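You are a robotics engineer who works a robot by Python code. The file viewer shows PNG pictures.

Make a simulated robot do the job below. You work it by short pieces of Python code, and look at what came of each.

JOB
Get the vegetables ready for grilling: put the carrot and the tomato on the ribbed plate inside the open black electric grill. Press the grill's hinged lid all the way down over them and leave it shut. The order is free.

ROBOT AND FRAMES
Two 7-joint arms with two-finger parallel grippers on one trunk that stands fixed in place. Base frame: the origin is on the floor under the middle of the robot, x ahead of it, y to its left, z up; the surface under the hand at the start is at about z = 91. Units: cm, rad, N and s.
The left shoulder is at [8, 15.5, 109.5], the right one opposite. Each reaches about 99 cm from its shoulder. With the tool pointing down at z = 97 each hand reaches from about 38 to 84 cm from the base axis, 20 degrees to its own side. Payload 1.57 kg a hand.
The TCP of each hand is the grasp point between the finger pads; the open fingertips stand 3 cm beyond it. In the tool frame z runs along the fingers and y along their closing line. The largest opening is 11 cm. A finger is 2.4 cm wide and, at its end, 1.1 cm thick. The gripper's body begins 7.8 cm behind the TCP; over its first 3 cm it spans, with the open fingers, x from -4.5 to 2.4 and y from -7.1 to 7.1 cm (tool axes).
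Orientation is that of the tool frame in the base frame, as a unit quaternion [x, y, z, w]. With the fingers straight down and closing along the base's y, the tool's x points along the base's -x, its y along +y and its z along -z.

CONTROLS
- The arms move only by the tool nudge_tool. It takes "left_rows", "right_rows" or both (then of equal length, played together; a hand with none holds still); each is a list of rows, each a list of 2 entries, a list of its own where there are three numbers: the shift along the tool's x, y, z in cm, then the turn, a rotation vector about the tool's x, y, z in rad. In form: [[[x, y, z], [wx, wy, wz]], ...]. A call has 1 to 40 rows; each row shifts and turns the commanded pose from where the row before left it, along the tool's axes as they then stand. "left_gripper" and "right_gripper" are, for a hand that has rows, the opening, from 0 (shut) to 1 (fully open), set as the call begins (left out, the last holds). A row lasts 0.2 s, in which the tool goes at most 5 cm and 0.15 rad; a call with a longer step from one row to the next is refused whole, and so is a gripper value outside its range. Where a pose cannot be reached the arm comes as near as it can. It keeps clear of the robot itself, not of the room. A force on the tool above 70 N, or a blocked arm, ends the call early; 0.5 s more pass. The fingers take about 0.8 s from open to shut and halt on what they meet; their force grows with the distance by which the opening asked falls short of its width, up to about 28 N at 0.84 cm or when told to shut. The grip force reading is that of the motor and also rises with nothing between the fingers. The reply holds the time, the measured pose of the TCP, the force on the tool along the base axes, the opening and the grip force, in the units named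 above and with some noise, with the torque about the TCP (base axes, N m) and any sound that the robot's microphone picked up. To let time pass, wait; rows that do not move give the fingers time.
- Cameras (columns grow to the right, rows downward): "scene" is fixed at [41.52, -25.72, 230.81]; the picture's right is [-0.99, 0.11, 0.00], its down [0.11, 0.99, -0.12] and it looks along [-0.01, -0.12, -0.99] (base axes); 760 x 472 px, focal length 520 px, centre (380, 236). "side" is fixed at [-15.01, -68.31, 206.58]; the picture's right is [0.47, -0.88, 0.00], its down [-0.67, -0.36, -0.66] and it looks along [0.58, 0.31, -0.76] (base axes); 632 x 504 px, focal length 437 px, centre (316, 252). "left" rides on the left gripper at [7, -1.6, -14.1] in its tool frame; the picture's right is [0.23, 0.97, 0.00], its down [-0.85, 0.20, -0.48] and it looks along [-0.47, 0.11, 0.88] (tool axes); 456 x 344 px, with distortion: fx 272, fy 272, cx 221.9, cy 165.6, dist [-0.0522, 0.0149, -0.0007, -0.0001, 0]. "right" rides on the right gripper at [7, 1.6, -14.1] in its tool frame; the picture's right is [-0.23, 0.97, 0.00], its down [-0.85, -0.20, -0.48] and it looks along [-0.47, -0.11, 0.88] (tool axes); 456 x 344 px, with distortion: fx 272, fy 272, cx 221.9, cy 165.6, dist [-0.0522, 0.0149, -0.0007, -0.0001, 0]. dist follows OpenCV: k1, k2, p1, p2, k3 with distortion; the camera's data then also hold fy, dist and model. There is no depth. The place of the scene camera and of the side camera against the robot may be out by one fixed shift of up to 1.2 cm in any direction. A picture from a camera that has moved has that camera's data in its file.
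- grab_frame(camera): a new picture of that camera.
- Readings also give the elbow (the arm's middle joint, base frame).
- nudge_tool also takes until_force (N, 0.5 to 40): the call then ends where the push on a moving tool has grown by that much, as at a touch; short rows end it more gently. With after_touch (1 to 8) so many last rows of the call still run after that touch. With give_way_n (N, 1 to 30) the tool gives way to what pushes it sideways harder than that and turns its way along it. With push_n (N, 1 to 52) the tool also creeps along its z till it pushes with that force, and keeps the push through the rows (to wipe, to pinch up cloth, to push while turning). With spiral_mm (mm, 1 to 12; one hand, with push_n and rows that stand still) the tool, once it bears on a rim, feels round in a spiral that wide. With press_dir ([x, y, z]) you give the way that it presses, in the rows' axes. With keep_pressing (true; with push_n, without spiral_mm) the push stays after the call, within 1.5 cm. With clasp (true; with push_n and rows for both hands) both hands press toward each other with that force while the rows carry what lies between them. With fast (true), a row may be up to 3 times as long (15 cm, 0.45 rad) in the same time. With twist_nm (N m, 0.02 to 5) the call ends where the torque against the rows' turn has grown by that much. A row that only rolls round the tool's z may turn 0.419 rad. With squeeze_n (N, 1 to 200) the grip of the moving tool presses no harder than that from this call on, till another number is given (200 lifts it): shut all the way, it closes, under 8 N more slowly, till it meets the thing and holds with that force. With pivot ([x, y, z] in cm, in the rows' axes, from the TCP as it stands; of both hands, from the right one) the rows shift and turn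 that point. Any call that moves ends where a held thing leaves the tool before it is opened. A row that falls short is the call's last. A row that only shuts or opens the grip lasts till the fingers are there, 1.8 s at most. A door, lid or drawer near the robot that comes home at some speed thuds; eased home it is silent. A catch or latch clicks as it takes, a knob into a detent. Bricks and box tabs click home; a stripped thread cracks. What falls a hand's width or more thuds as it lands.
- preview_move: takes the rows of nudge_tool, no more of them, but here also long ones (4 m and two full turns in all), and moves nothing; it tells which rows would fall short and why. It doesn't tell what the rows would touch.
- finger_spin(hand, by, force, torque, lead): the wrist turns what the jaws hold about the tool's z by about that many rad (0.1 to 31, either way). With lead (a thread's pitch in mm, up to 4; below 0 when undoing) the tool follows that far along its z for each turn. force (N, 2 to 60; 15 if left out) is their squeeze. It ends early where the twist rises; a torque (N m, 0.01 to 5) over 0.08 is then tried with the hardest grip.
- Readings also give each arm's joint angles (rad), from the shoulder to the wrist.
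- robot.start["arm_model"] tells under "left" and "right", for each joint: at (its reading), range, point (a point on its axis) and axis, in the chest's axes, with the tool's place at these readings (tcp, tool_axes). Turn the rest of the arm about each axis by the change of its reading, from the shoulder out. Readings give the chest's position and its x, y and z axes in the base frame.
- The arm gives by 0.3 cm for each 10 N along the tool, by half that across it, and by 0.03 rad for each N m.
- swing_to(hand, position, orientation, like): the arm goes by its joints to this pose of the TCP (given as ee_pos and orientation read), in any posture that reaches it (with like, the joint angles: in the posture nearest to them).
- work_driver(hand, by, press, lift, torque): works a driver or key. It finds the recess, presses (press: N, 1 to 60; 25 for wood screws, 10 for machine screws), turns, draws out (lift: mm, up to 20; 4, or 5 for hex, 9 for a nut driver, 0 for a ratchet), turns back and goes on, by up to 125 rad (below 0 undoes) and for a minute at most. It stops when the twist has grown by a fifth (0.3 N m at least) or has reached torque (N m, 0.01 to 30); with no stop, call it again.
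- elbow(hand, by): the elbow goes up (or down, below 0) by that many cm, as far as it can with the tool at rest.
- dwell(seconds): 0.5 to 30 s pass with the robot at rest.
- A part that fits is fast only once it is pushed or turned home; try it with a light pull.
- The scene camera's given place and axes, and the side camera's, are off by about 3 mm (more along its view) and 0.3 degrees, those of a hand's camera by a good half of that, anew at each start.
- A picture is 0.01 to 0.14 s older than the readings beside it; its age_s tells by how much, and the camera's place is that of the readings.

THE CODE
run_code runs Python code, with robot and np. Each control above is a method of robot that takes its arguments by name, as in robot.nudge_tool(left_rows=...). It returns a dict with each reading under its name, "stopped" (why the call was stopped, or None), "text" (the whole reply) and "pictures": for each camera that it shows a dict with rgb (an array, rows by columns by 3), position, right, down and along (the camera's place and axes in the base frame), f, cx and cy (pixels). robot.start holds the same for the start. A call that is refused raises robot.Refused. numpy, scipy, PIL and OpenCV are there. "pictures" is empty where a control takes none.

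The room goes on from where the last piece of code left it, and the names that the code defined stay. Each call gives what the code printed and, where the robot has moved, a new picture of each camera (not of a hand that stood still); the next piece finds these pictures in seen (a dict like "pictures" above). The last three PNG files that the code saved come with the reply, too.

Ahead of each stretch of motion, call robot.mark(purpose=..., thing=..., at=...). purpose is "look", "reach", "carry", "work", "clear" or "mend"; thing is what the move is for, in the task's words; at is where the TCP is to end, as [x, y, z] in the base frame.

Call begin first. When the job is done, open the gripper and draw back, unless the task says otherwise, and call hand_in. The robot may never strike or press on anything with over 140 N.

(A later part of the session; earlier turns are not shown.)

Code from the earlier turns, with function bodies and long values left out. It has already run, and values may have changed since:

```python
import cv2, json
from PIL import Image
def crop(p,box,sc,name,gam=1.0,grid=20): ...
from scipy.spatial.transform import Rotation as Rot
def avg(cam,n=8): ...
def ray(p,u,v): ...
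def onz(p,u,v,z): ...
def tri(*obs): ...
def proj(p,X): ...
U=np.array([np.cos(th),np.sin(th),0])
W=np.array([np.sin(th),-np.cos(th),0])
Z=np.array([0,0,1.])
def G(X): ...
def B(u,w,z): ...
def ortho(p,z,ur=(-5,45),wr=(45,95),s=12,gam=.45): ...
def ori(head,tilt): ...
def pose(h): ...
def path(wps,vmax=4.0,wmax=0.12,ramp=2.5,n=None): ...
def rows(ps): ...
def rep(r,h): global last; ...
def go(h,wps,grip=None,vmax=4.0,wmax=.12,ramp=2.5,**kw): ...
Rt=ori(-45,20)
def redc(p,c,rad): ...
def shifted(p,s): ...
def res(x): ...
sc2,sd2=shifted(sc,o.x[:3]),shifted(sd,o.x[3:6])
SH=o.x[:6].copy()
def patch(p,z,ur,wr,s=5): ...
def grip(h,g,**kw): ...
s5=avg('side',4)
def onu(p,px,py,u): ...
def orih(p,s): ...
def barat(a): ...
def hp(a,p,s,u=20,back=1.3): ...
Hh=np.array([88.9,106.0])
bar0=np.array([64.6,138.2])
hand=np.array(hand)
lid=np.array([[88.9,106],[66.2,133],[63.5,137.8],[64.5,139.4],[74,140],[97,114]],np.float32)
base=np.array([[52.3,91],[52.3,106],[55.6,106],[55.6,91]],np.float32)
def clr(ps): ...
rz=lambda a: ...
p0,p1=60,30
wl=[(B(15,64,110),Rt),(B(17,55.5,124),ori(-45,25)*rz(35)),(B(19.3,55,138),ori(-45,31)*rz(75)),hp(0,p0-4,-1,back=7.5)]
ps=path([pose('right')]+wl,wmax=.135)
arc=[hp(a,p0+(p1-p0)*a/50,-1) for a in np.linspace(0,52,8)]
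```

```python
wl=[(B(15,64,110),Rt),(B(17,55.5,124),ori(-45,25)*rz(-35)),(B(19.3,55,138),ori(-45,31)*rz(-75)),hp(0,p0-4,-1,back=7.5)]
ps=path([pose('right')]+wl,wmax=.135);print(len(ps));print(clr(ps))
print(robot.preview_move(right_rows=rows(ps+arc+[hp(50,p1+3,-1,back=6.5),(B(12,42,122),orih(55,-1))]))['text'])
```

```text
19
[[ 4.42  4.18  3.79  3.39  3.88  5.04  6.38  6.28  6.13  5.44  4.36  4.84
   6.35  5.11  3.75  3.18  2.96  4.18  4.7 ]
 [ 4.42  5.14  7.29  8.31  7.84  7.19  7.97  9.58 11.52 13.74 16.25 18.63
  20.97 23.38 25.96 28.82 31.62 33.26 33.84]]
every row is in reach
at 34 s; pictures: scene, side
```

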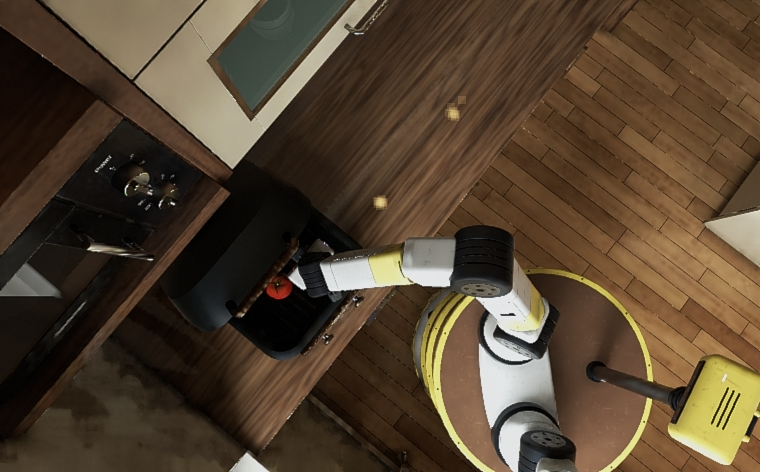

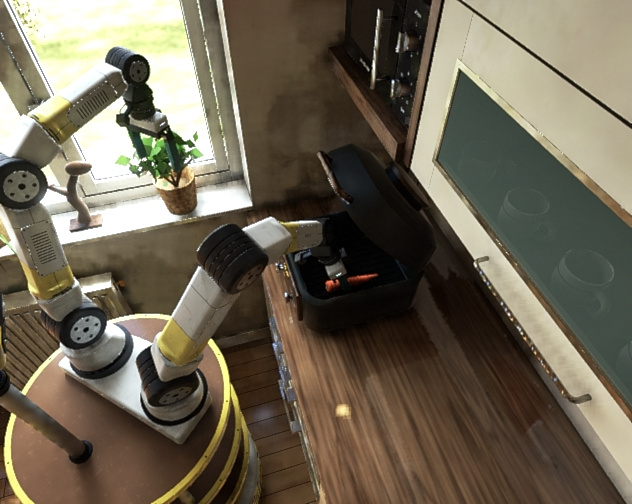

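```python
robot.mark(purpose='clear',thing='carrot',at=B(15,64,110).tolist())
r=grip('right',.48)
robot.mark(purpose='reach',thing="grill lid's handle",at=hp(0,p0,-1)[0].tolist())
wl=[(B(15,63.7,110),Rt),(B(17,54.7,124),ori(-45,25)*rz(-35)),(B(19.3,54,138),ori(-45,31)*rz(-75)),hp(0,p0-4,-1,back=7.5)]
r=go('right',wl,wmax=.135)
H6=avg('right',6);s6=avg('side',4);c6=avg('scene',4)
im=H6['rgb'].copy().astype(np.uint8)
for q in proj(H6,[B(u,*bar0) for u in np.arange(13,30,2)]): cv2.circle(im,tuple(int(round(x)) for x in q),1,(0,255,0),-1)
crop(im,(0,0,456,344),2.5,'a.png',.6);crop(s6,(250,100,470,340),4,'b.png',0.5)
```

```text
t 34.7 stopped None | pos [ 58.45 -37.37 101.16] G [ 14.91  67.75 101.16] z [-0.    0.34 -0.94] F [0.2, -0.4, -0.1] T [0.02, -0.01, 0.0] w 5.26 gf 0.2 elbowG [ -4.53  36.83 142.93] q [0.586, 0.358, 0.361, 1.902, -0.749, 0.677, 1.037]
    right joints allow a turn about the tool's z of: [3.491, -4.363]
t 39.3 stopped None | pos [ 56.75 -28.62 144.45] G [ 19.89  60.37 144.45] z [-0.    0.56 -0.83] F [0.2, 0.0, -0.6] T [0.0, 0.01, 0.0] w 5.26 gf 0.2 elbowG [ -3.87  27.45 147.46] q [0.321, 0.131, 0.562, 1.073, -0.71, 1.595, -0.742]
    right joints allow a turn about the tool's z of: [3.665, -2.269]
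at 39 s; pictures: scene, right, side, a.png, b.png
```

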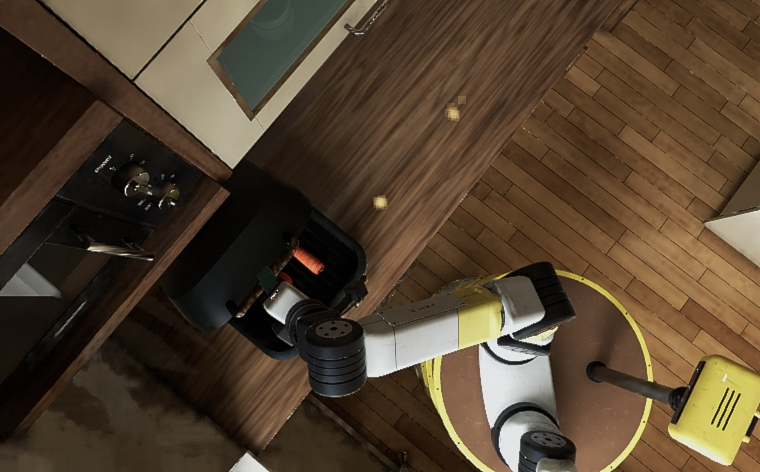

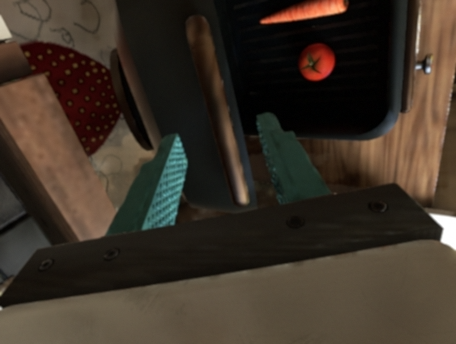

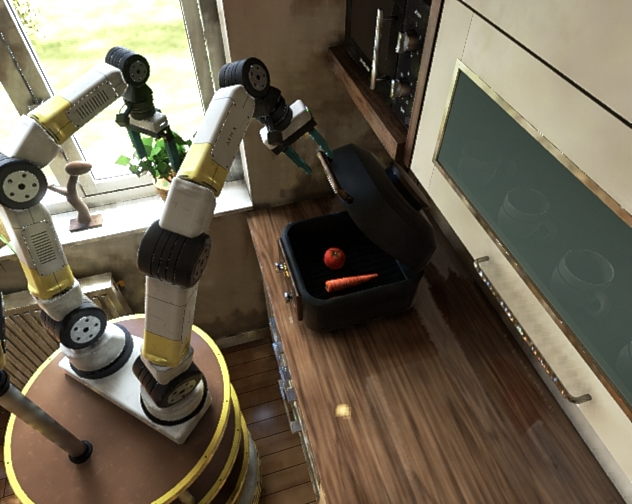

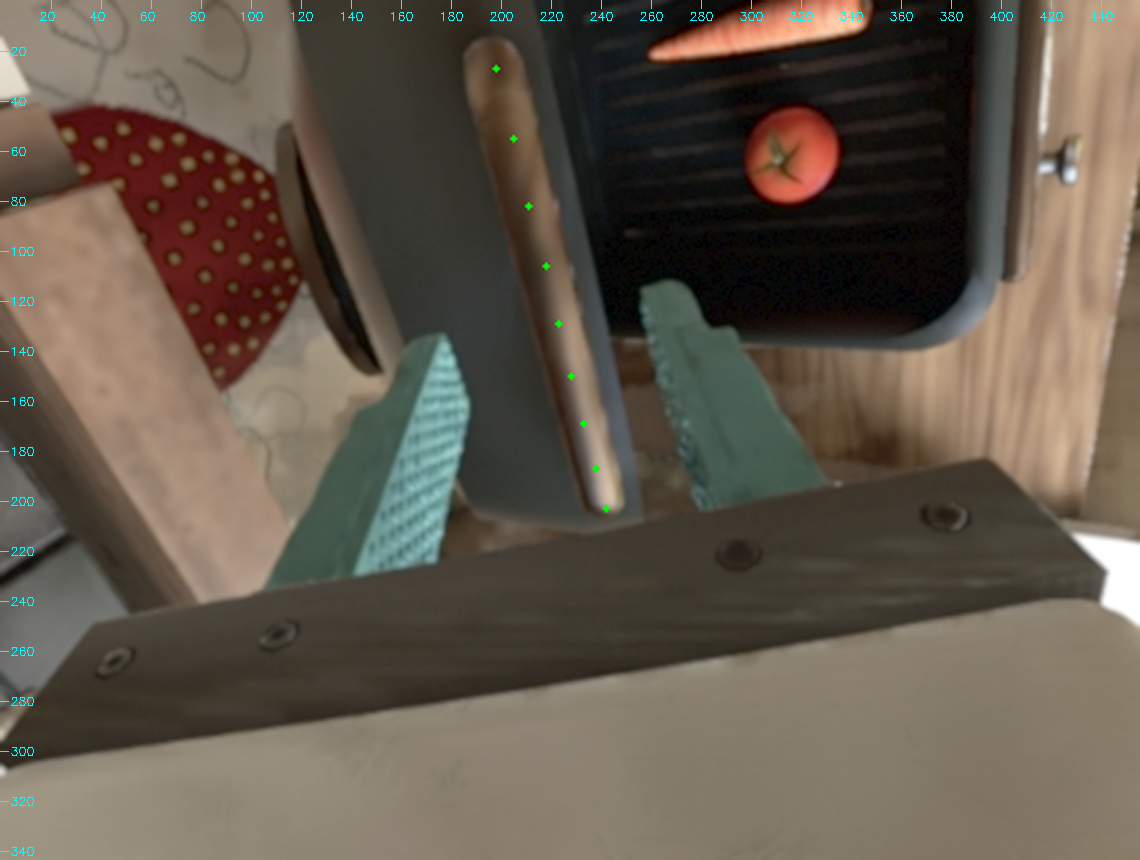

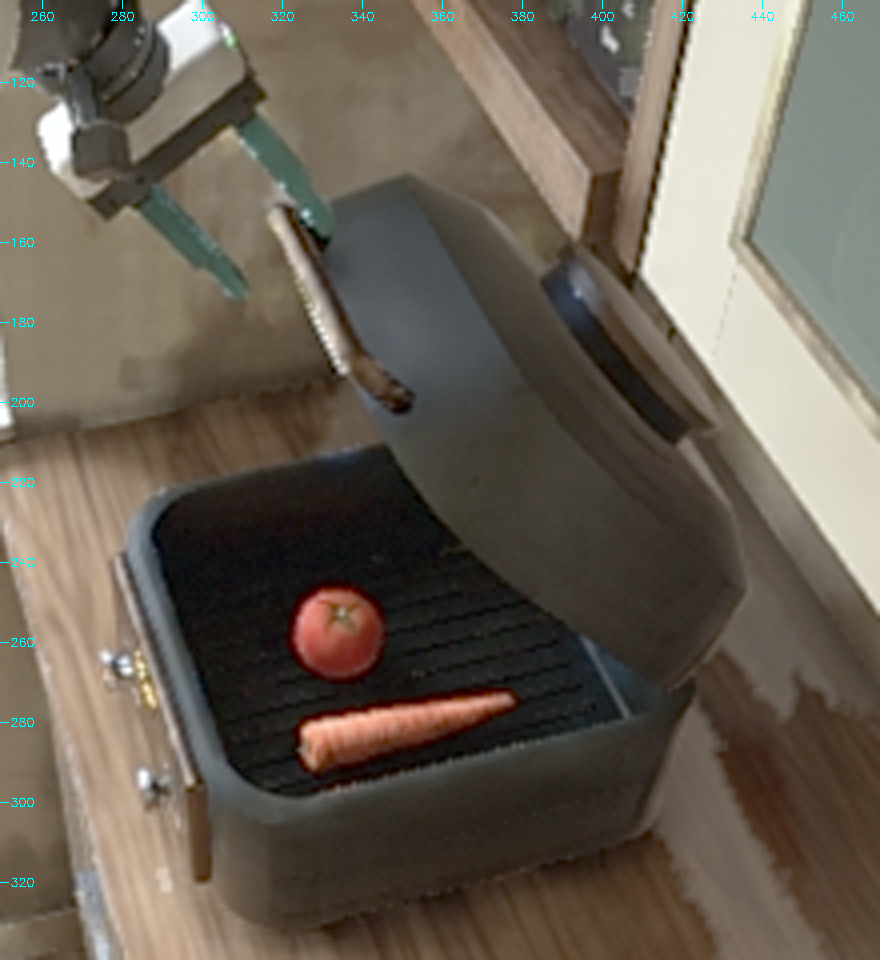

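```python
robot.mark(purpose='reach',thing="grill lid's handle",at=hp(0,p0,-1,back=1.0)[0].tolist())
r=go('right',[hp(0,p0,-1,back=1.0)],vmax=2.5,ramp=2)
r=grip('right',0,squeeze_n=14)
```

```text
t 40.7 stopped None | pos [ 59.41 -31.32 138.97] G [ 19.86  64.16 138.97] z [ 0.01  0.5  -0.87] F [0.0, 0.2, 0.1] T [0.0, 0.0, 0.0] w 5.26 gf 0.1 elbowG [ -4.19  29.76 146.35] q [0.44, 0.182, 0.592, 1.145, -0.654, 1.496, -0.761]
    right joints allow a turn about the tool's z of: [3.84, -2.269]
t 42.7 stopped None | pos [ 59.47 -31.28 138.97] G [ 19.93  64.17 138.97] z [ 0.01  0.5  -0.87] F [-1.9, 1.3, 0.5] T [0.11, -0.11, 0.08] w 1.79 gf 13.4 elbowG [ -4.29  29.73 146.9 ] q [0.442, 0.178, 0.59, 1.147, -0.651, 1.492, -0.763]
    right joints allow a turn about the tool's z of: [3.84, -2.269]
at 43 s; pictures: scene, right, side
```

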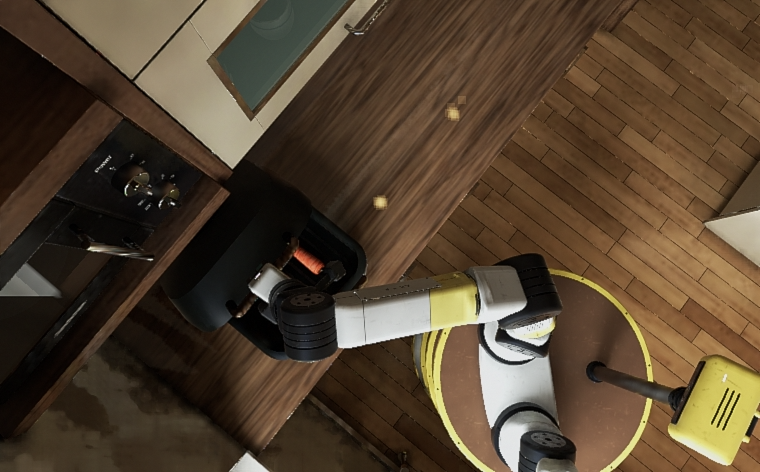

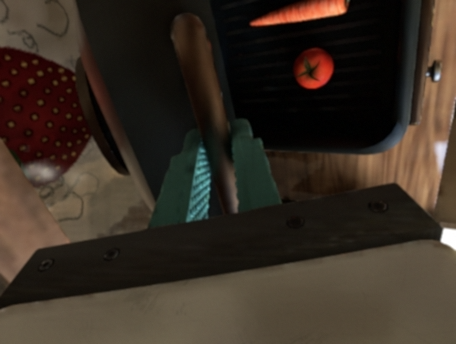

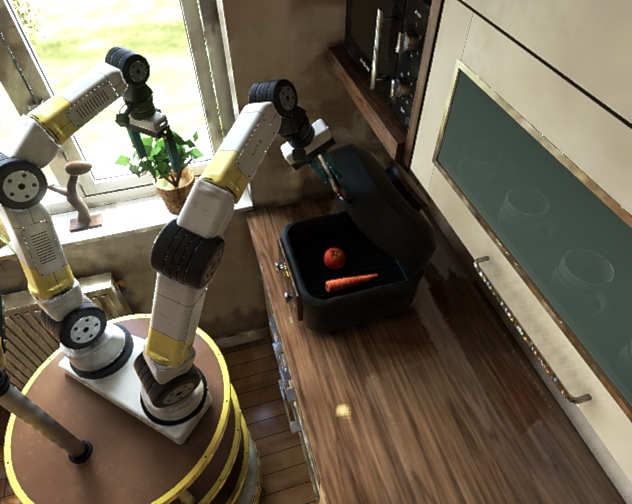

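```python
ap=lambda a:hp(a,p0+(p1-p0)*a/50,-1,u=19.95,back=1.0)
robot.mark(purpose='work',thing="grill's hinged lid",at=ap(50)[0].tolist())
r=go('right',[ap(a) for a in np.arange(3,31,3)],vmax=1.8,ramp=2)
print(G(r['right_ft_force']))
s7=avg('side',4);crop(s7,(230,120,470,340),4,'b.png',0.5)
```

```text
t 45.9 stopped None | pos [ 50.43 -22.14 122.2 ] G [ 20.    51.31 122.2 ] z [-0.01  0.75 -0.67] F [13.4, -7.8, -0.1] T [-0.05, -0.05, 0.02] w 1.79 gf 13.7 elbowG [ -9.17  15.92 148.89] q [0.428, -0.194, 0.681, 2.164, -0.983, 0.92, -0.021]
    right joints allow a turn about the tool's z of: [4.189, -2.967]
[ 3.96 14.99 -0.1 ]
at 46 s; pictures: scene, right, side, b.png
```

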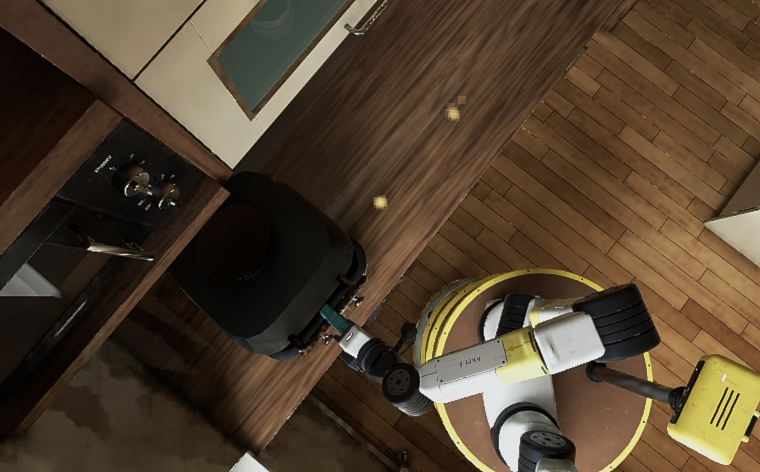

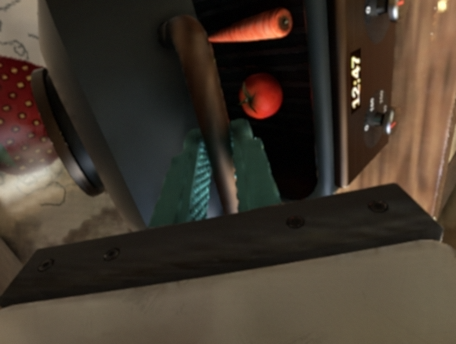

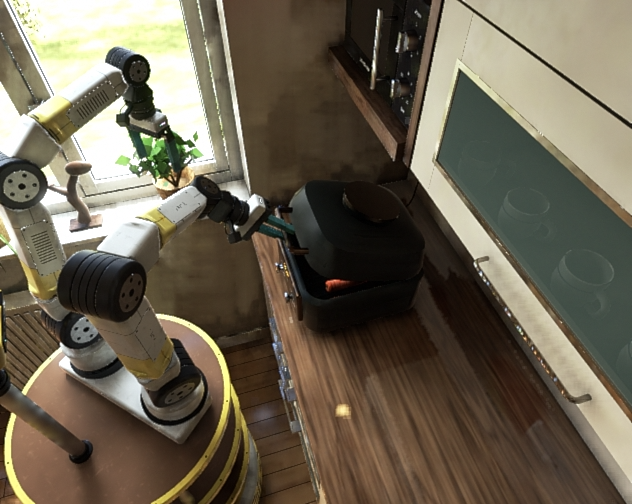

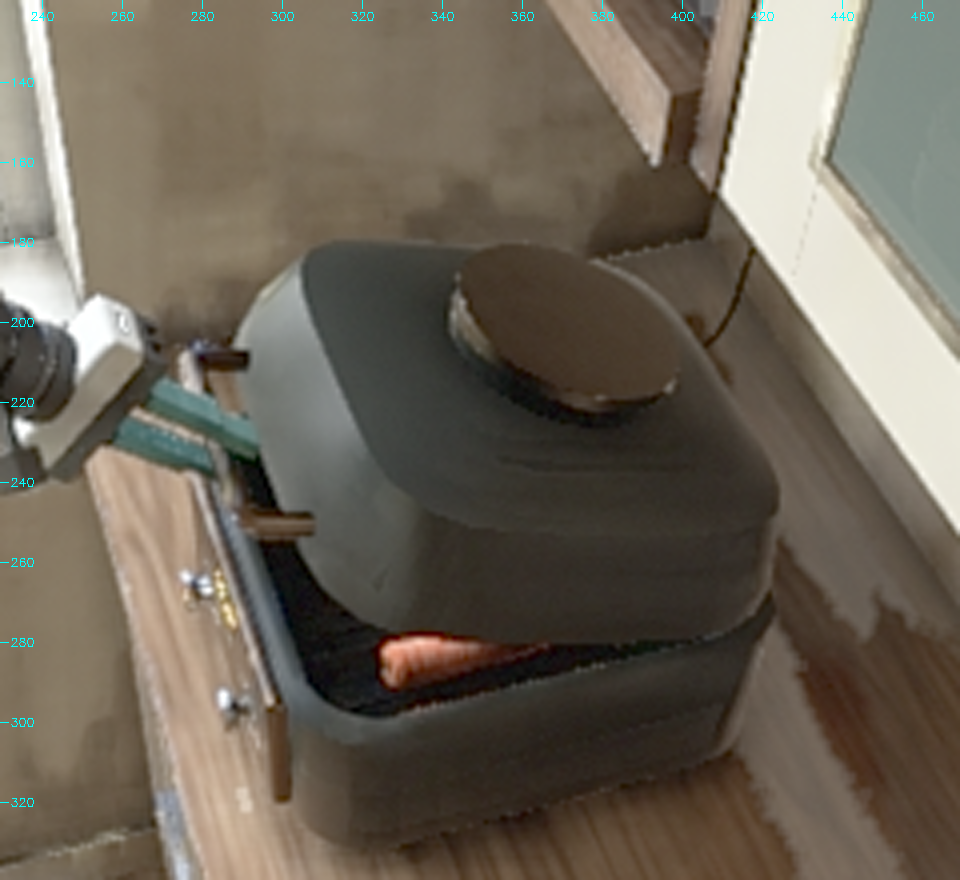

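```python
def ap2(a):
    p,R=ap(a);d=barat(a)-Hh;d/=np.linalg.norm(d);k=np.interp(a,[30,34,50],[.3,.45,.65])
    return (p-k*B(0,*d)+.12*U,R)
r=go('right',[ap2(a) for a in (34,38,42,46)],vmax=1.8,ramp=2)
print(G(r['right_ft_force']))
if r['stopped'] is None and np.linalg.norm(r['right_ft_force'])<22:
    r=go('right',[ap2(a) for a in (48,50,52,53.5)],vmax=.3,ramp=.5,until_force=9)
    print(G(r['right_ft_force']))
s7=avg('side',4);crop(s7,(230,120,470,340),4,'b.png',0.5)
H7=avg('right',4);crop(H7,(0,0,456,344),2.5,'a.png',.6)
```

```text
t 47.9 stopped None | pos [ 48.7  -20.33 111.67] G [ 20.06  48.81 111.67] z [-0.    0.85 -0.53] F [6.1, -8.2, -0.6] T [-0.22, 0.05, 0.06] w 1.79 gf 13.8 elbowG [ -5.64  23.53 148.19] q [0.459, 0.031, 0.911, 2.482, -1.511, 1.079, 0.724]
    right joints allow a turn about the tool's z of: [2.269, -3.665]
[-1.48 10.11 -0.6 ]
t 49.5 stopped stopped in row 5 (right hand): the force on the tool changed by as much as was asked; the commanded pose now lies on the row's line, as far along as the tool got | pos [ 48.5  -20.23 110.34] G [ 19.99  48.6  110.34] z [-0.01  0.85 -0.53] F [0.0, -2.2, -2.3] T [-0.03, 0.14, 0.04] w 1.79 gf 13.4 elbowG [ -4.54  25.46 148.  ] q [0.442, 0.089, 0.911, 2.503, -1.555, 1.127, 0.787]
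    right joints allow a turn about the tool's z of: [2.094, -3.665]
    stopped in row 5 (right hand): the force on the tool changed by as much as was asked; the commanded pose now lies on the row's line, as far along as the tool got
[-1.56  1.56 -2.3 ]
at 50 s; pictures: scene, right, side, b.png, a.png
```

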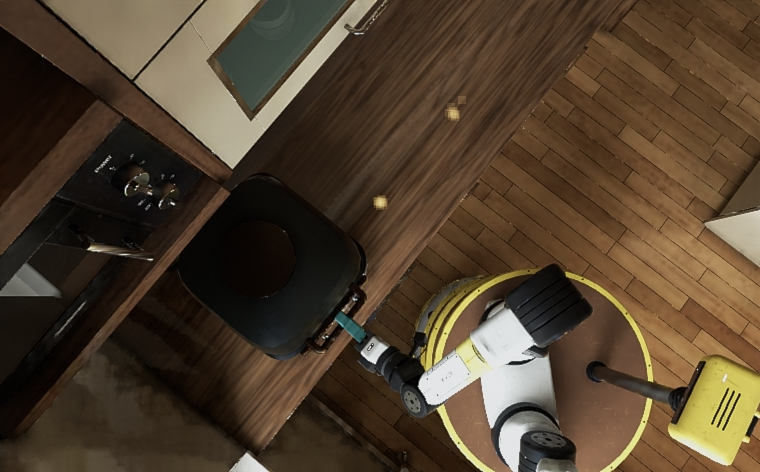

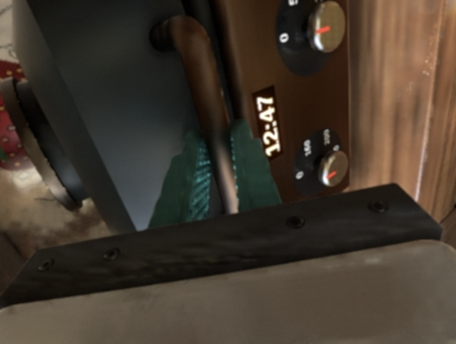

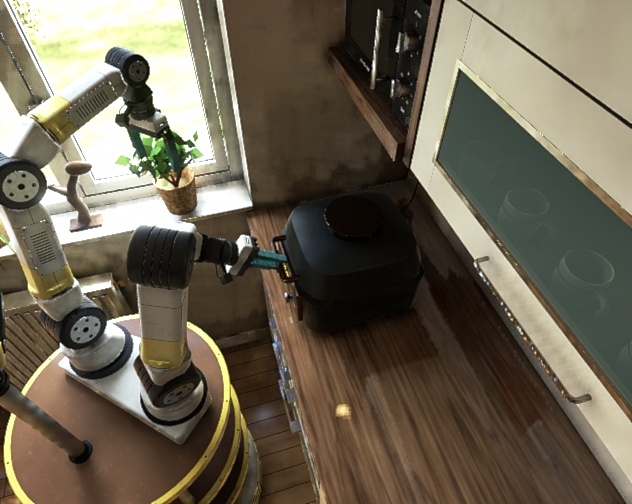

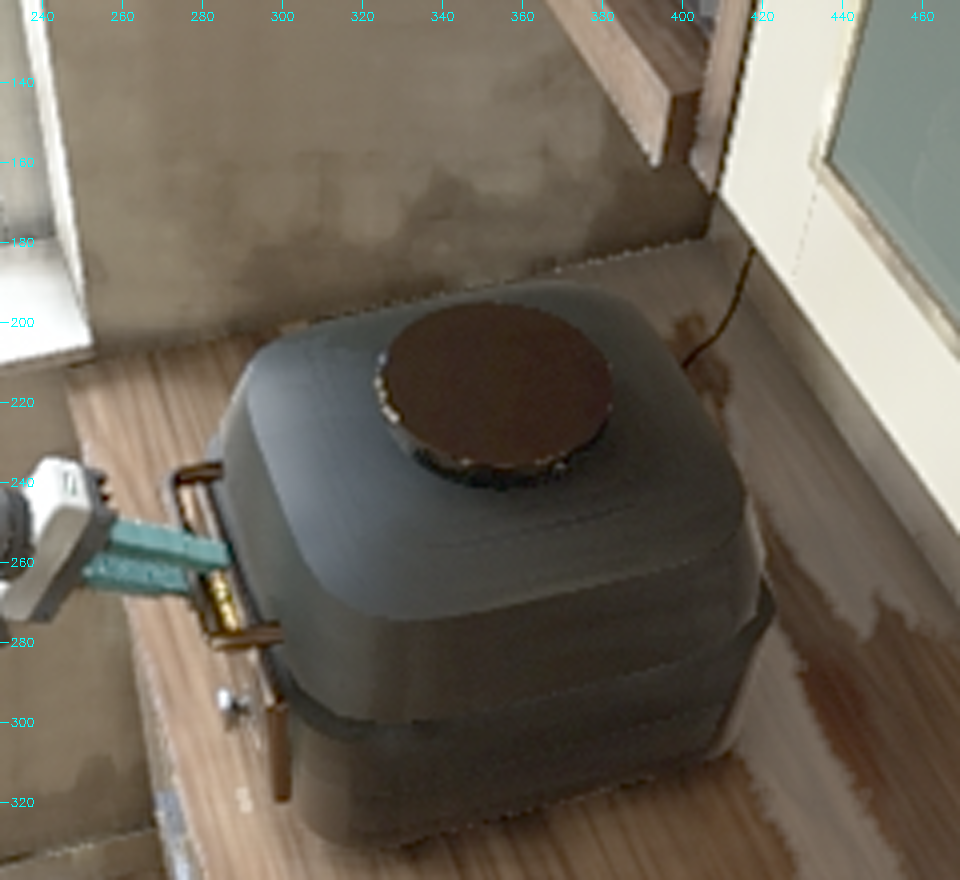

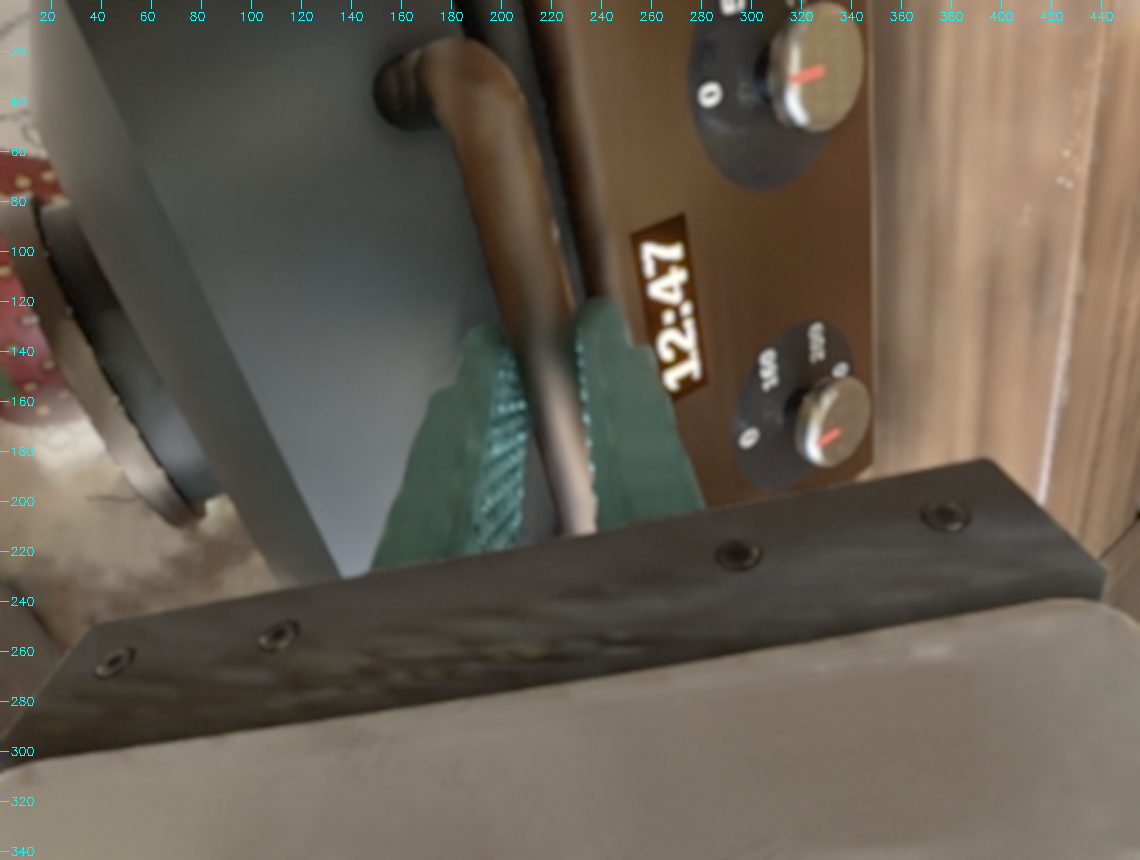

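```python
p,R=pose('right')
robot.mark(purpose='work',thing="grill's hinged lid",at=(p-1.0*Z).tolist())
r=go('right',[(p-2.5*Z-.1*W,R)],vmax=.25,ramp=.5,until_force=15)
print(G(r['right_ft_force']))
s8=avg('side',4);crop(s8,(230,120,470,340),4,'b.png',0.5)
H8=avg('right',4);crop(H8,(0,0,456,344),2.5,'a.png',.6)
```

```text
t 51.5 stopped stopped in row 7 (right hand): the force on the tool changed by as much as was asked; the commanded pose now lies on the row's line, as far along as the tool got | pos [ 48.45 -20.13 109.77] G [ 20.03  48.49 109.77] z [-0.01  0.86 -0.52] F [-3.2, -0.5, 0.4] T [0.05, 0.04, 0.03] w 1.79 gf 13.8 elbowG [ -4.37  26.49 147.63] q [0.424, 0.122, 0.906, 2.517, -1.59, 1.169, 0.834]
    right joints allow a turn about the tool's z of: [2.094, -3.84]
    stopped in row 7 (right hand): the force on the tool changed by as much as was asked; the commanded pose now lies on the row's line, as far along as the tool got
[-2.62 -1.91  0.4 ]
at 52 s; pictures: scene, right, side, b.png, a.png
```

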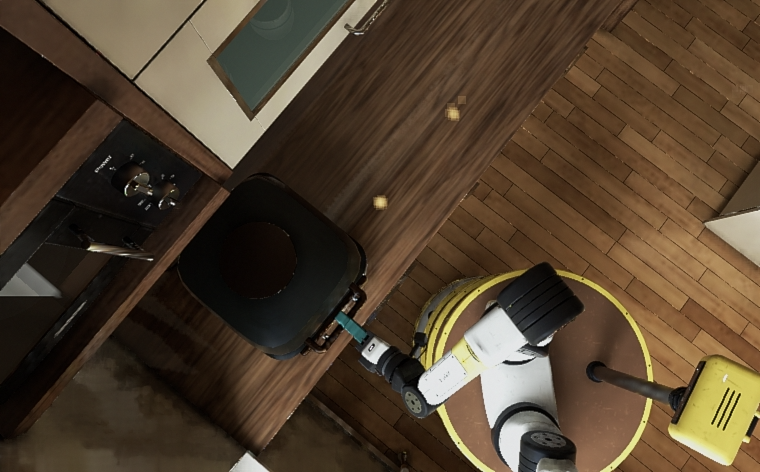

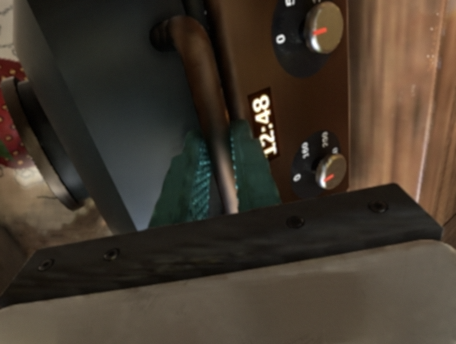

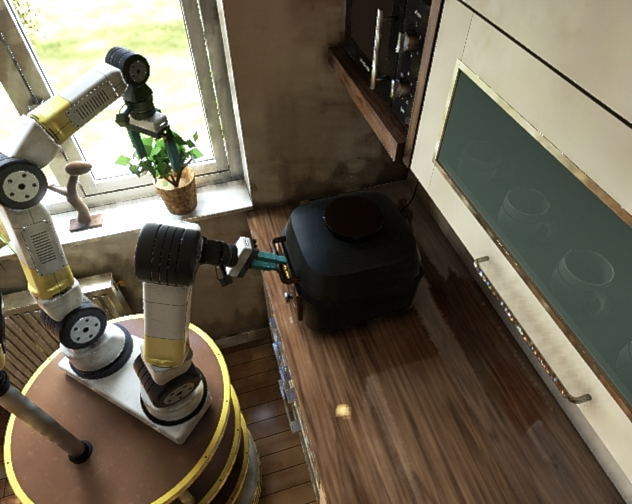

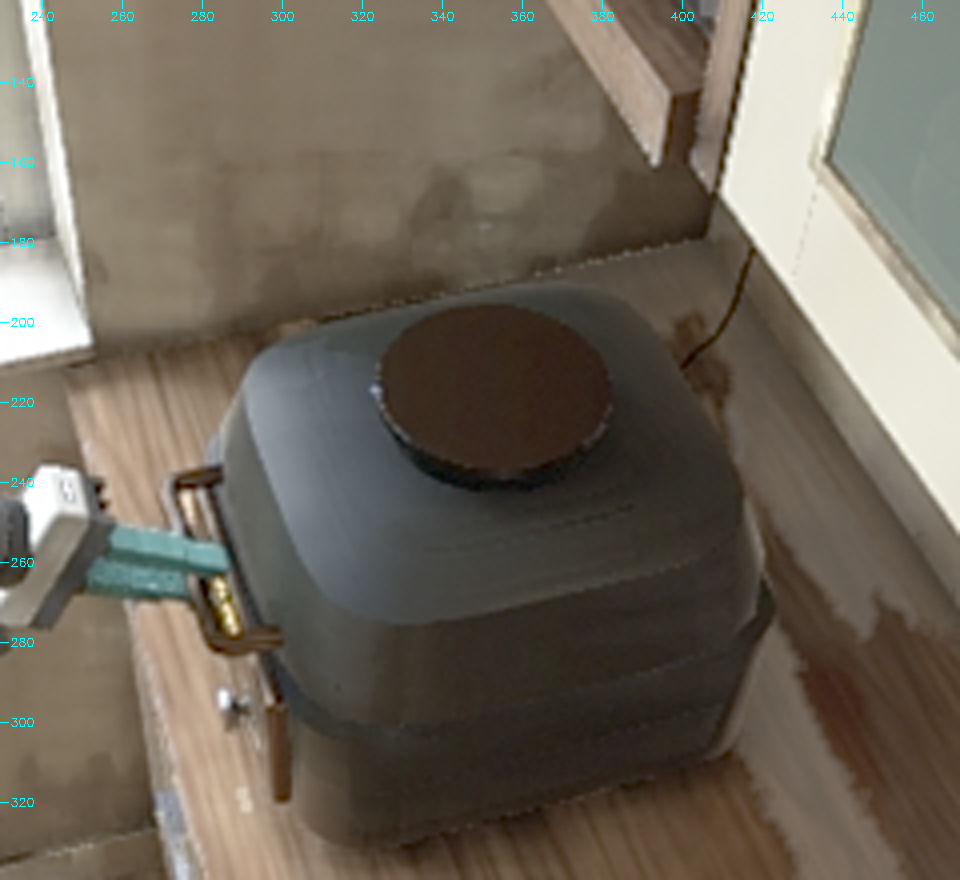

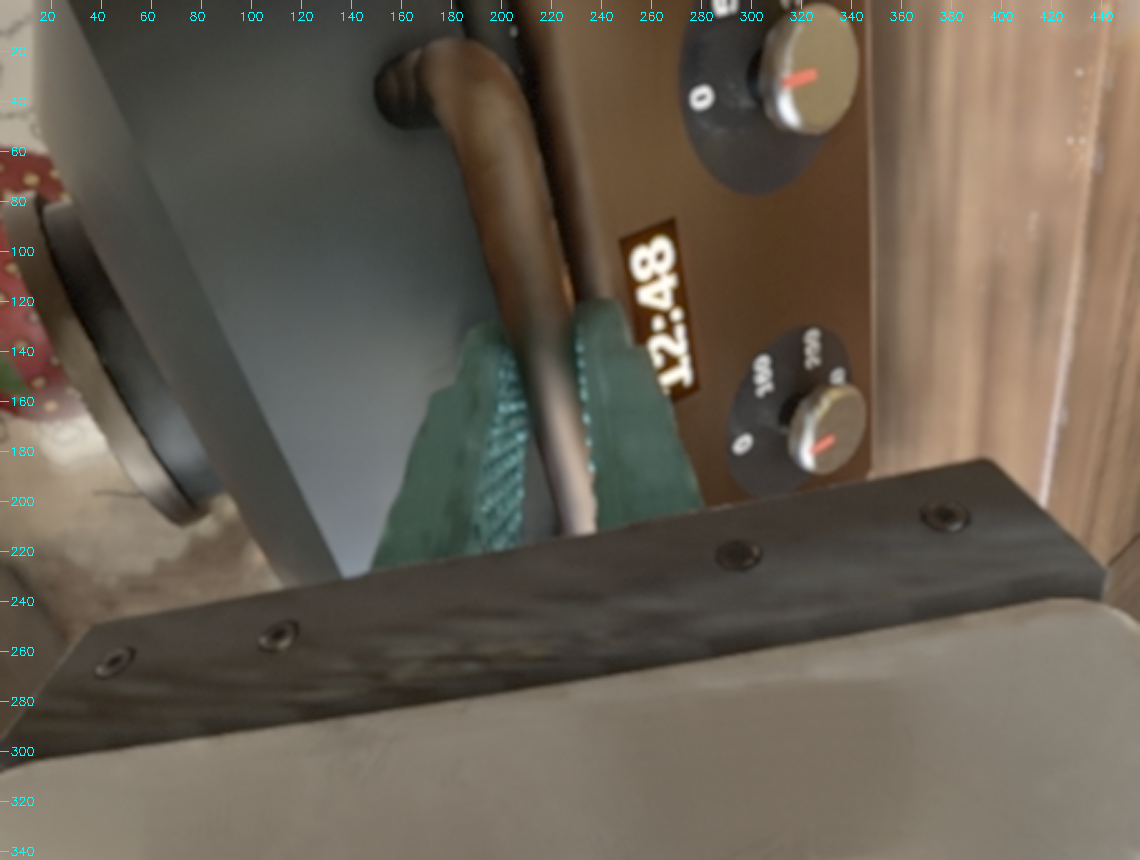

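```python
s8=avg('side',8);c8=avg('scene',8)
s8s,c8s=shifted(s8,SH[3:]),shifted(c8,SH[:3])
for px in[(335,301),(365,294),(397,284.5)]: print('seam',onu(s8s,*px,5))
for px in[(335,275),(365,268),(397,260)]: print('top edge',onu(s8s,*px,6))
Image.fromarray(np.hstack([ortho(c8s,120),ortho(s8s,120)])).save('a.png')
crop(s8,(265,220,435,335),6,'b.png',0.4,grid=10)
p,R=pose('right');zz=R.apply([0,0,1])
wo=[(p-4.8*zz+.3*Z,orih(37,-1)),(B(17,41,119),orih(50,-1)),(B(13,41,126),orih(60,-1))]
ps=path([pose('right')]+wo,3.5,.1);print(len(ps),robot.preview_move(right_rows=rows(ps))['text'])
barp=p+1.0*zz
for q,Q in ps[:7]: print(Q.inv().apply(barp-q))
```

```text
seam [  5.    62.18 105.74]
seam [  5.    71.08 105.46]
seam [  5.    80.73 106.19]
top edge [  6.    62.15 116.22]
top edge [  6.    70.5  116.13]
top edge [  6.    79.63 116.27]
10 every row is in reach
[0. 0. 1.]
[ 0.01 -0.07  1.64]
[ 0.02 -0.27  3.55]
[-0.03 -0.33  6.7 ]
[-1.06 -0.37  9.61]
[-2.58 -0.29 12.18]
[-4.1   0.35 14.43]
at 52 s; pictures: scene, side, a.png, b.png
```

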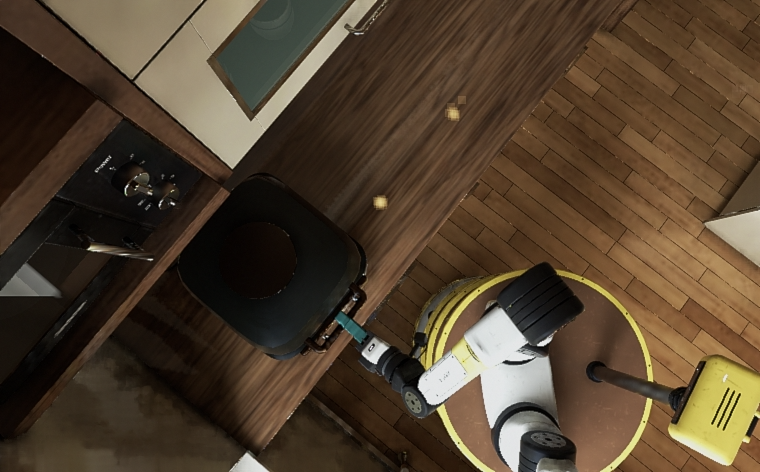

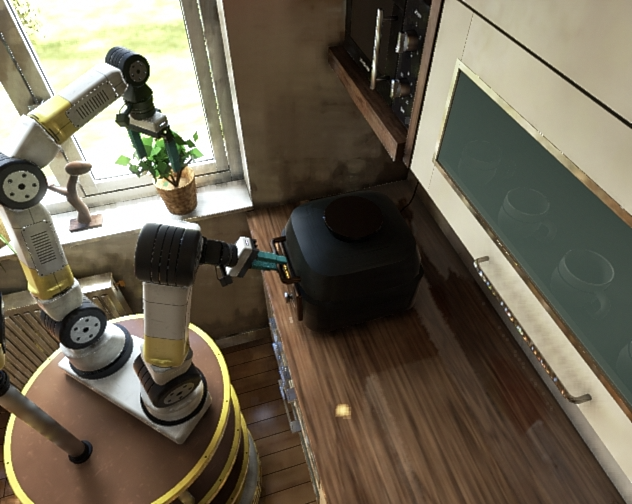

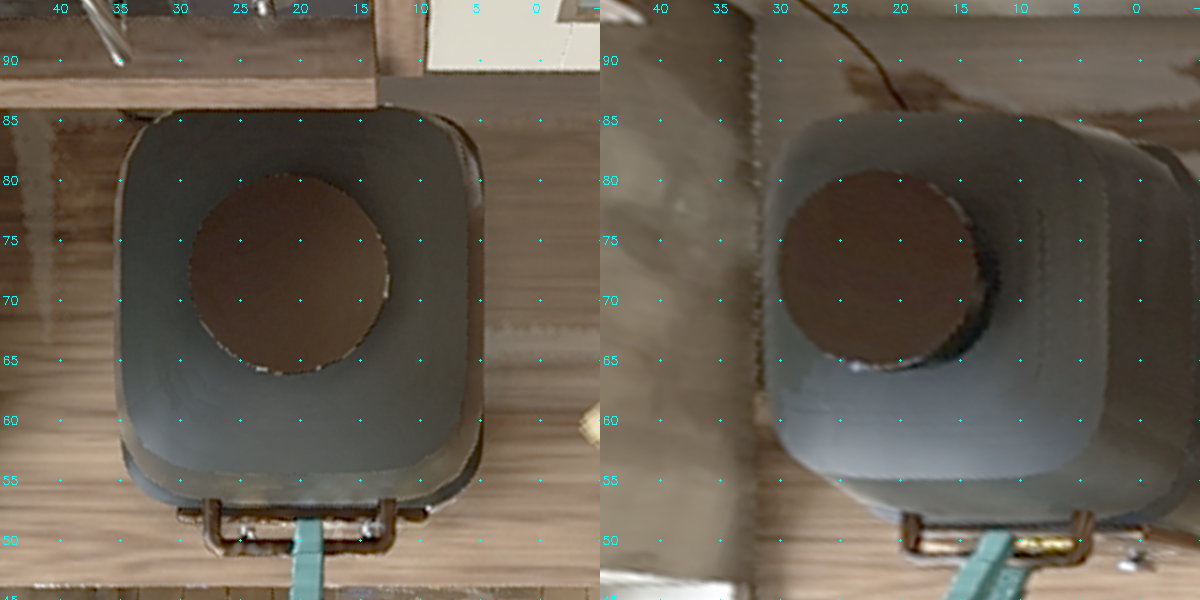

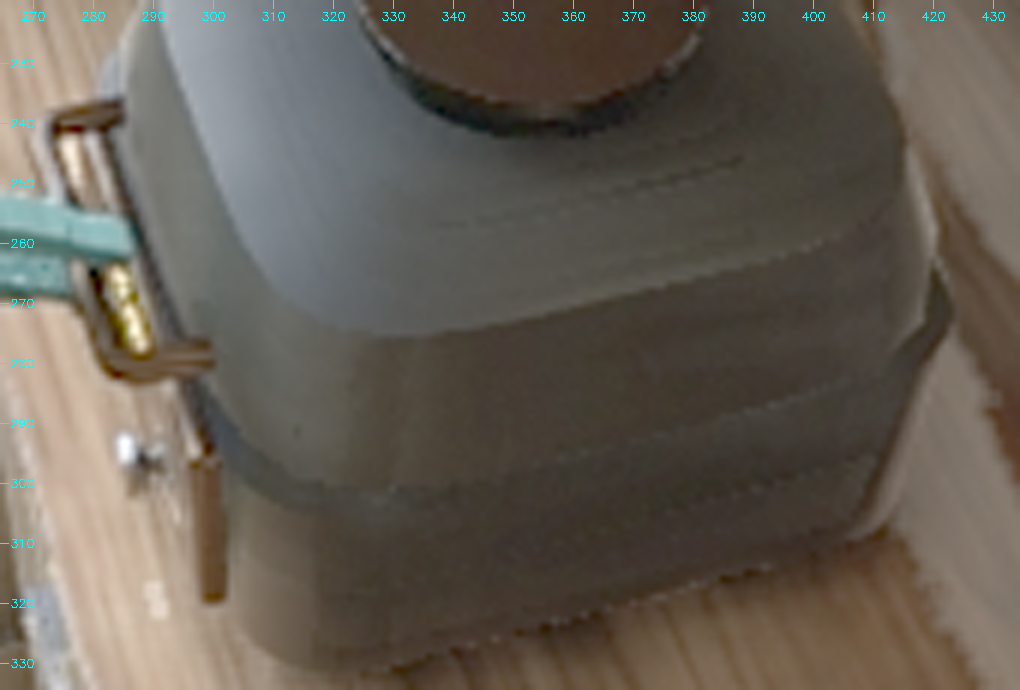

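```python
robot.mark(purpose='clear',thing="grill lid's handle",at=wo[-1][0].tolist())
r=grip('right',.42)
ps=path([pose('right')]+wo,3.5,.1);rw=rows(ps)
r=robot.nudge_tool(right_rows=rw);rep(r,'right')
s9=avg('side',8);crop(s9,(265,220,435,335),6,'b.png',0.4,grid=10)
H9=avg('right',6);crop(H9,(0,0,456,344),2.5,'a.png',.55)
g=lambda p:np.log(p['rgb'][195:290,292:415].mean(2)+5).astype(np.float32)
print(cv2.phaseCorrelate(g(s8),g(s9)))
```

```text
t 52.3 stopped None | pos [ 48.47 -20.09 109.81] G [ 20.07  48.48 109.81] z [-0.    0.85 -0.52] F [1.2, 0.2, -0.7] T [-0.02, -0.01, 0.01] w 4.59 gf 0.1 elbowG [ -4.11  26.41 147.53] q [0.426, 0.115, 0.908, 2.515, -1.585, 1.157, 0.833]
    right joints allow a turn about the tool's z of: [2.094, -3.84]
t 54.6 stopped None | pos [ 38.46 -19.93 125.81] G [ 13.1   41.29 125.81] z [-0.    0.5  -0.87] F [0.3, 0.1, -0.6] T [0.02, -0.03, 0.0] w 4.59 gf 0.1 elbowG [-15.83   8.8  146.66] q [0.183, -0.436, 0.398, 2.105, -0.449, 1.194, -0.499]
    right joints allow a turn about the tool's z of: [0.349, -2.793]
((0.54742563643088, -0.026841451014156803), 0.9661073325475057)
at 55 s; pictures: scene, right, side, b.png, a.png
```

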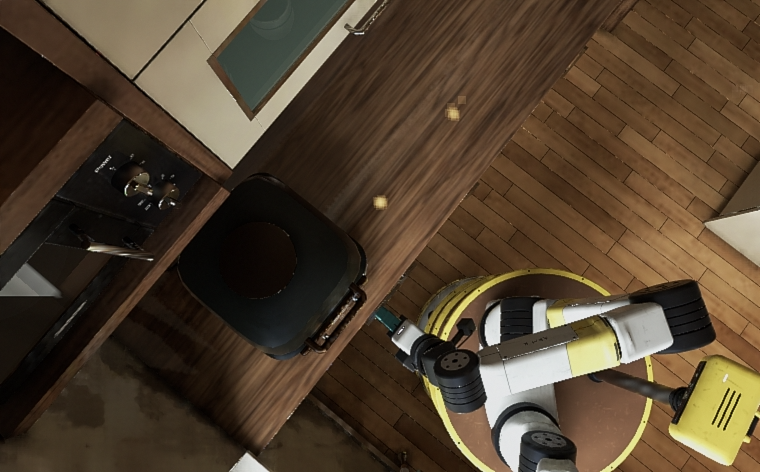

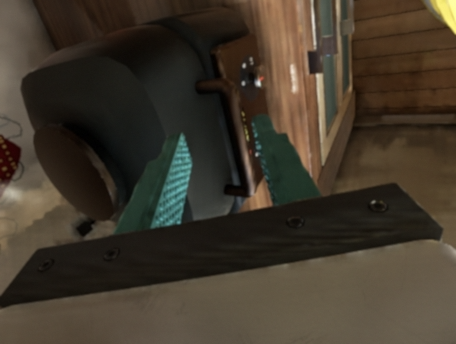

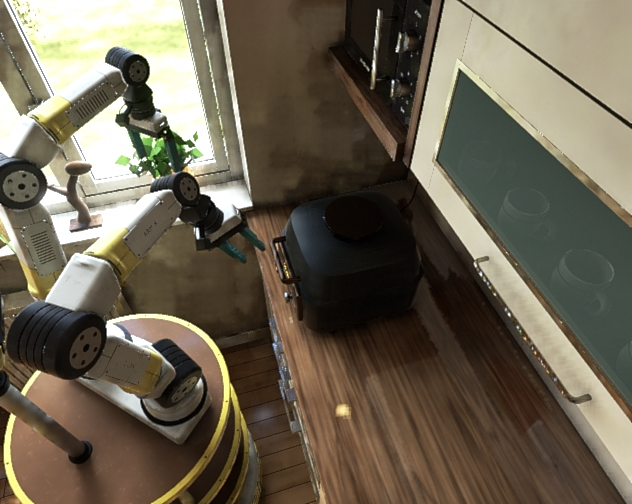

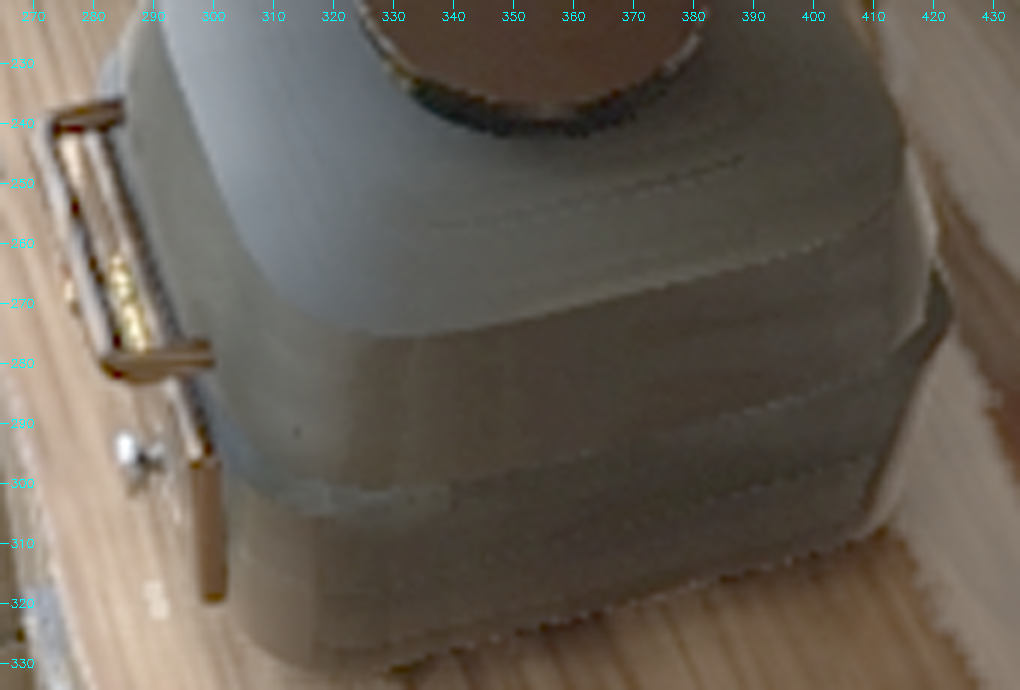

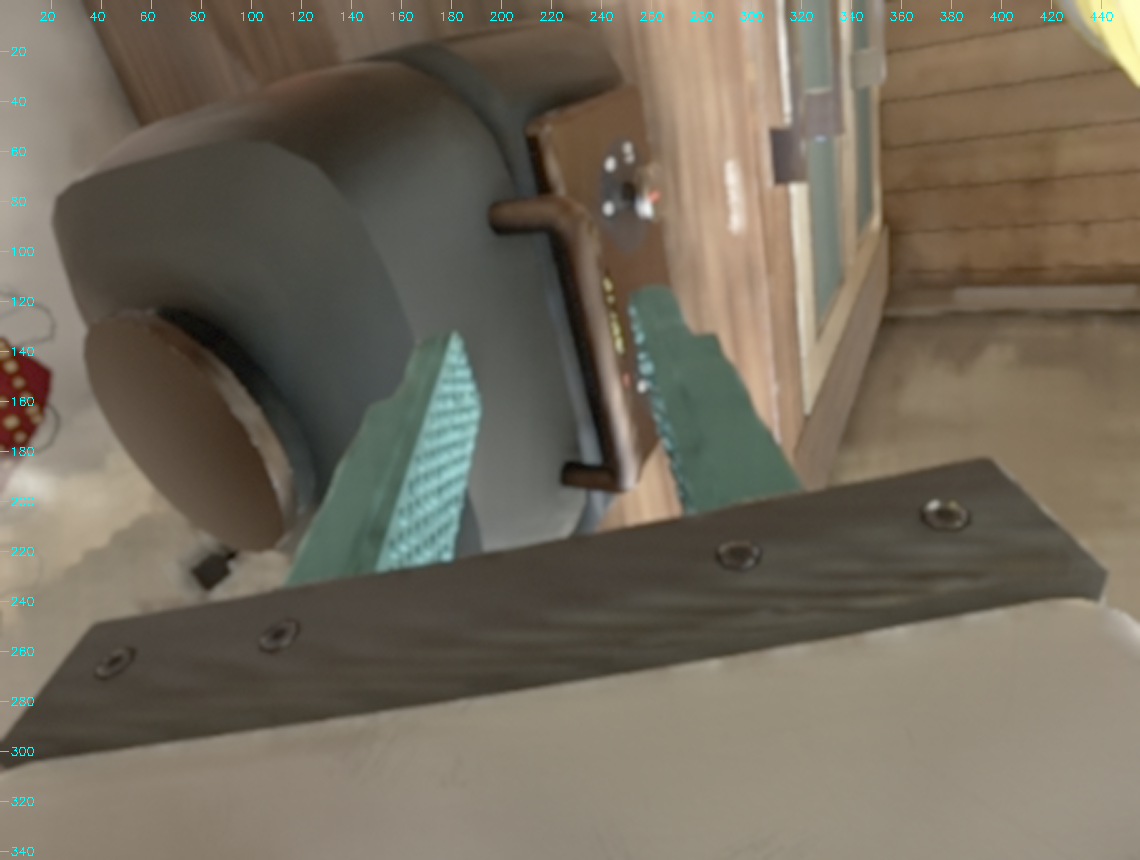

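Request:
hand_in()

```text
Handed in.
```

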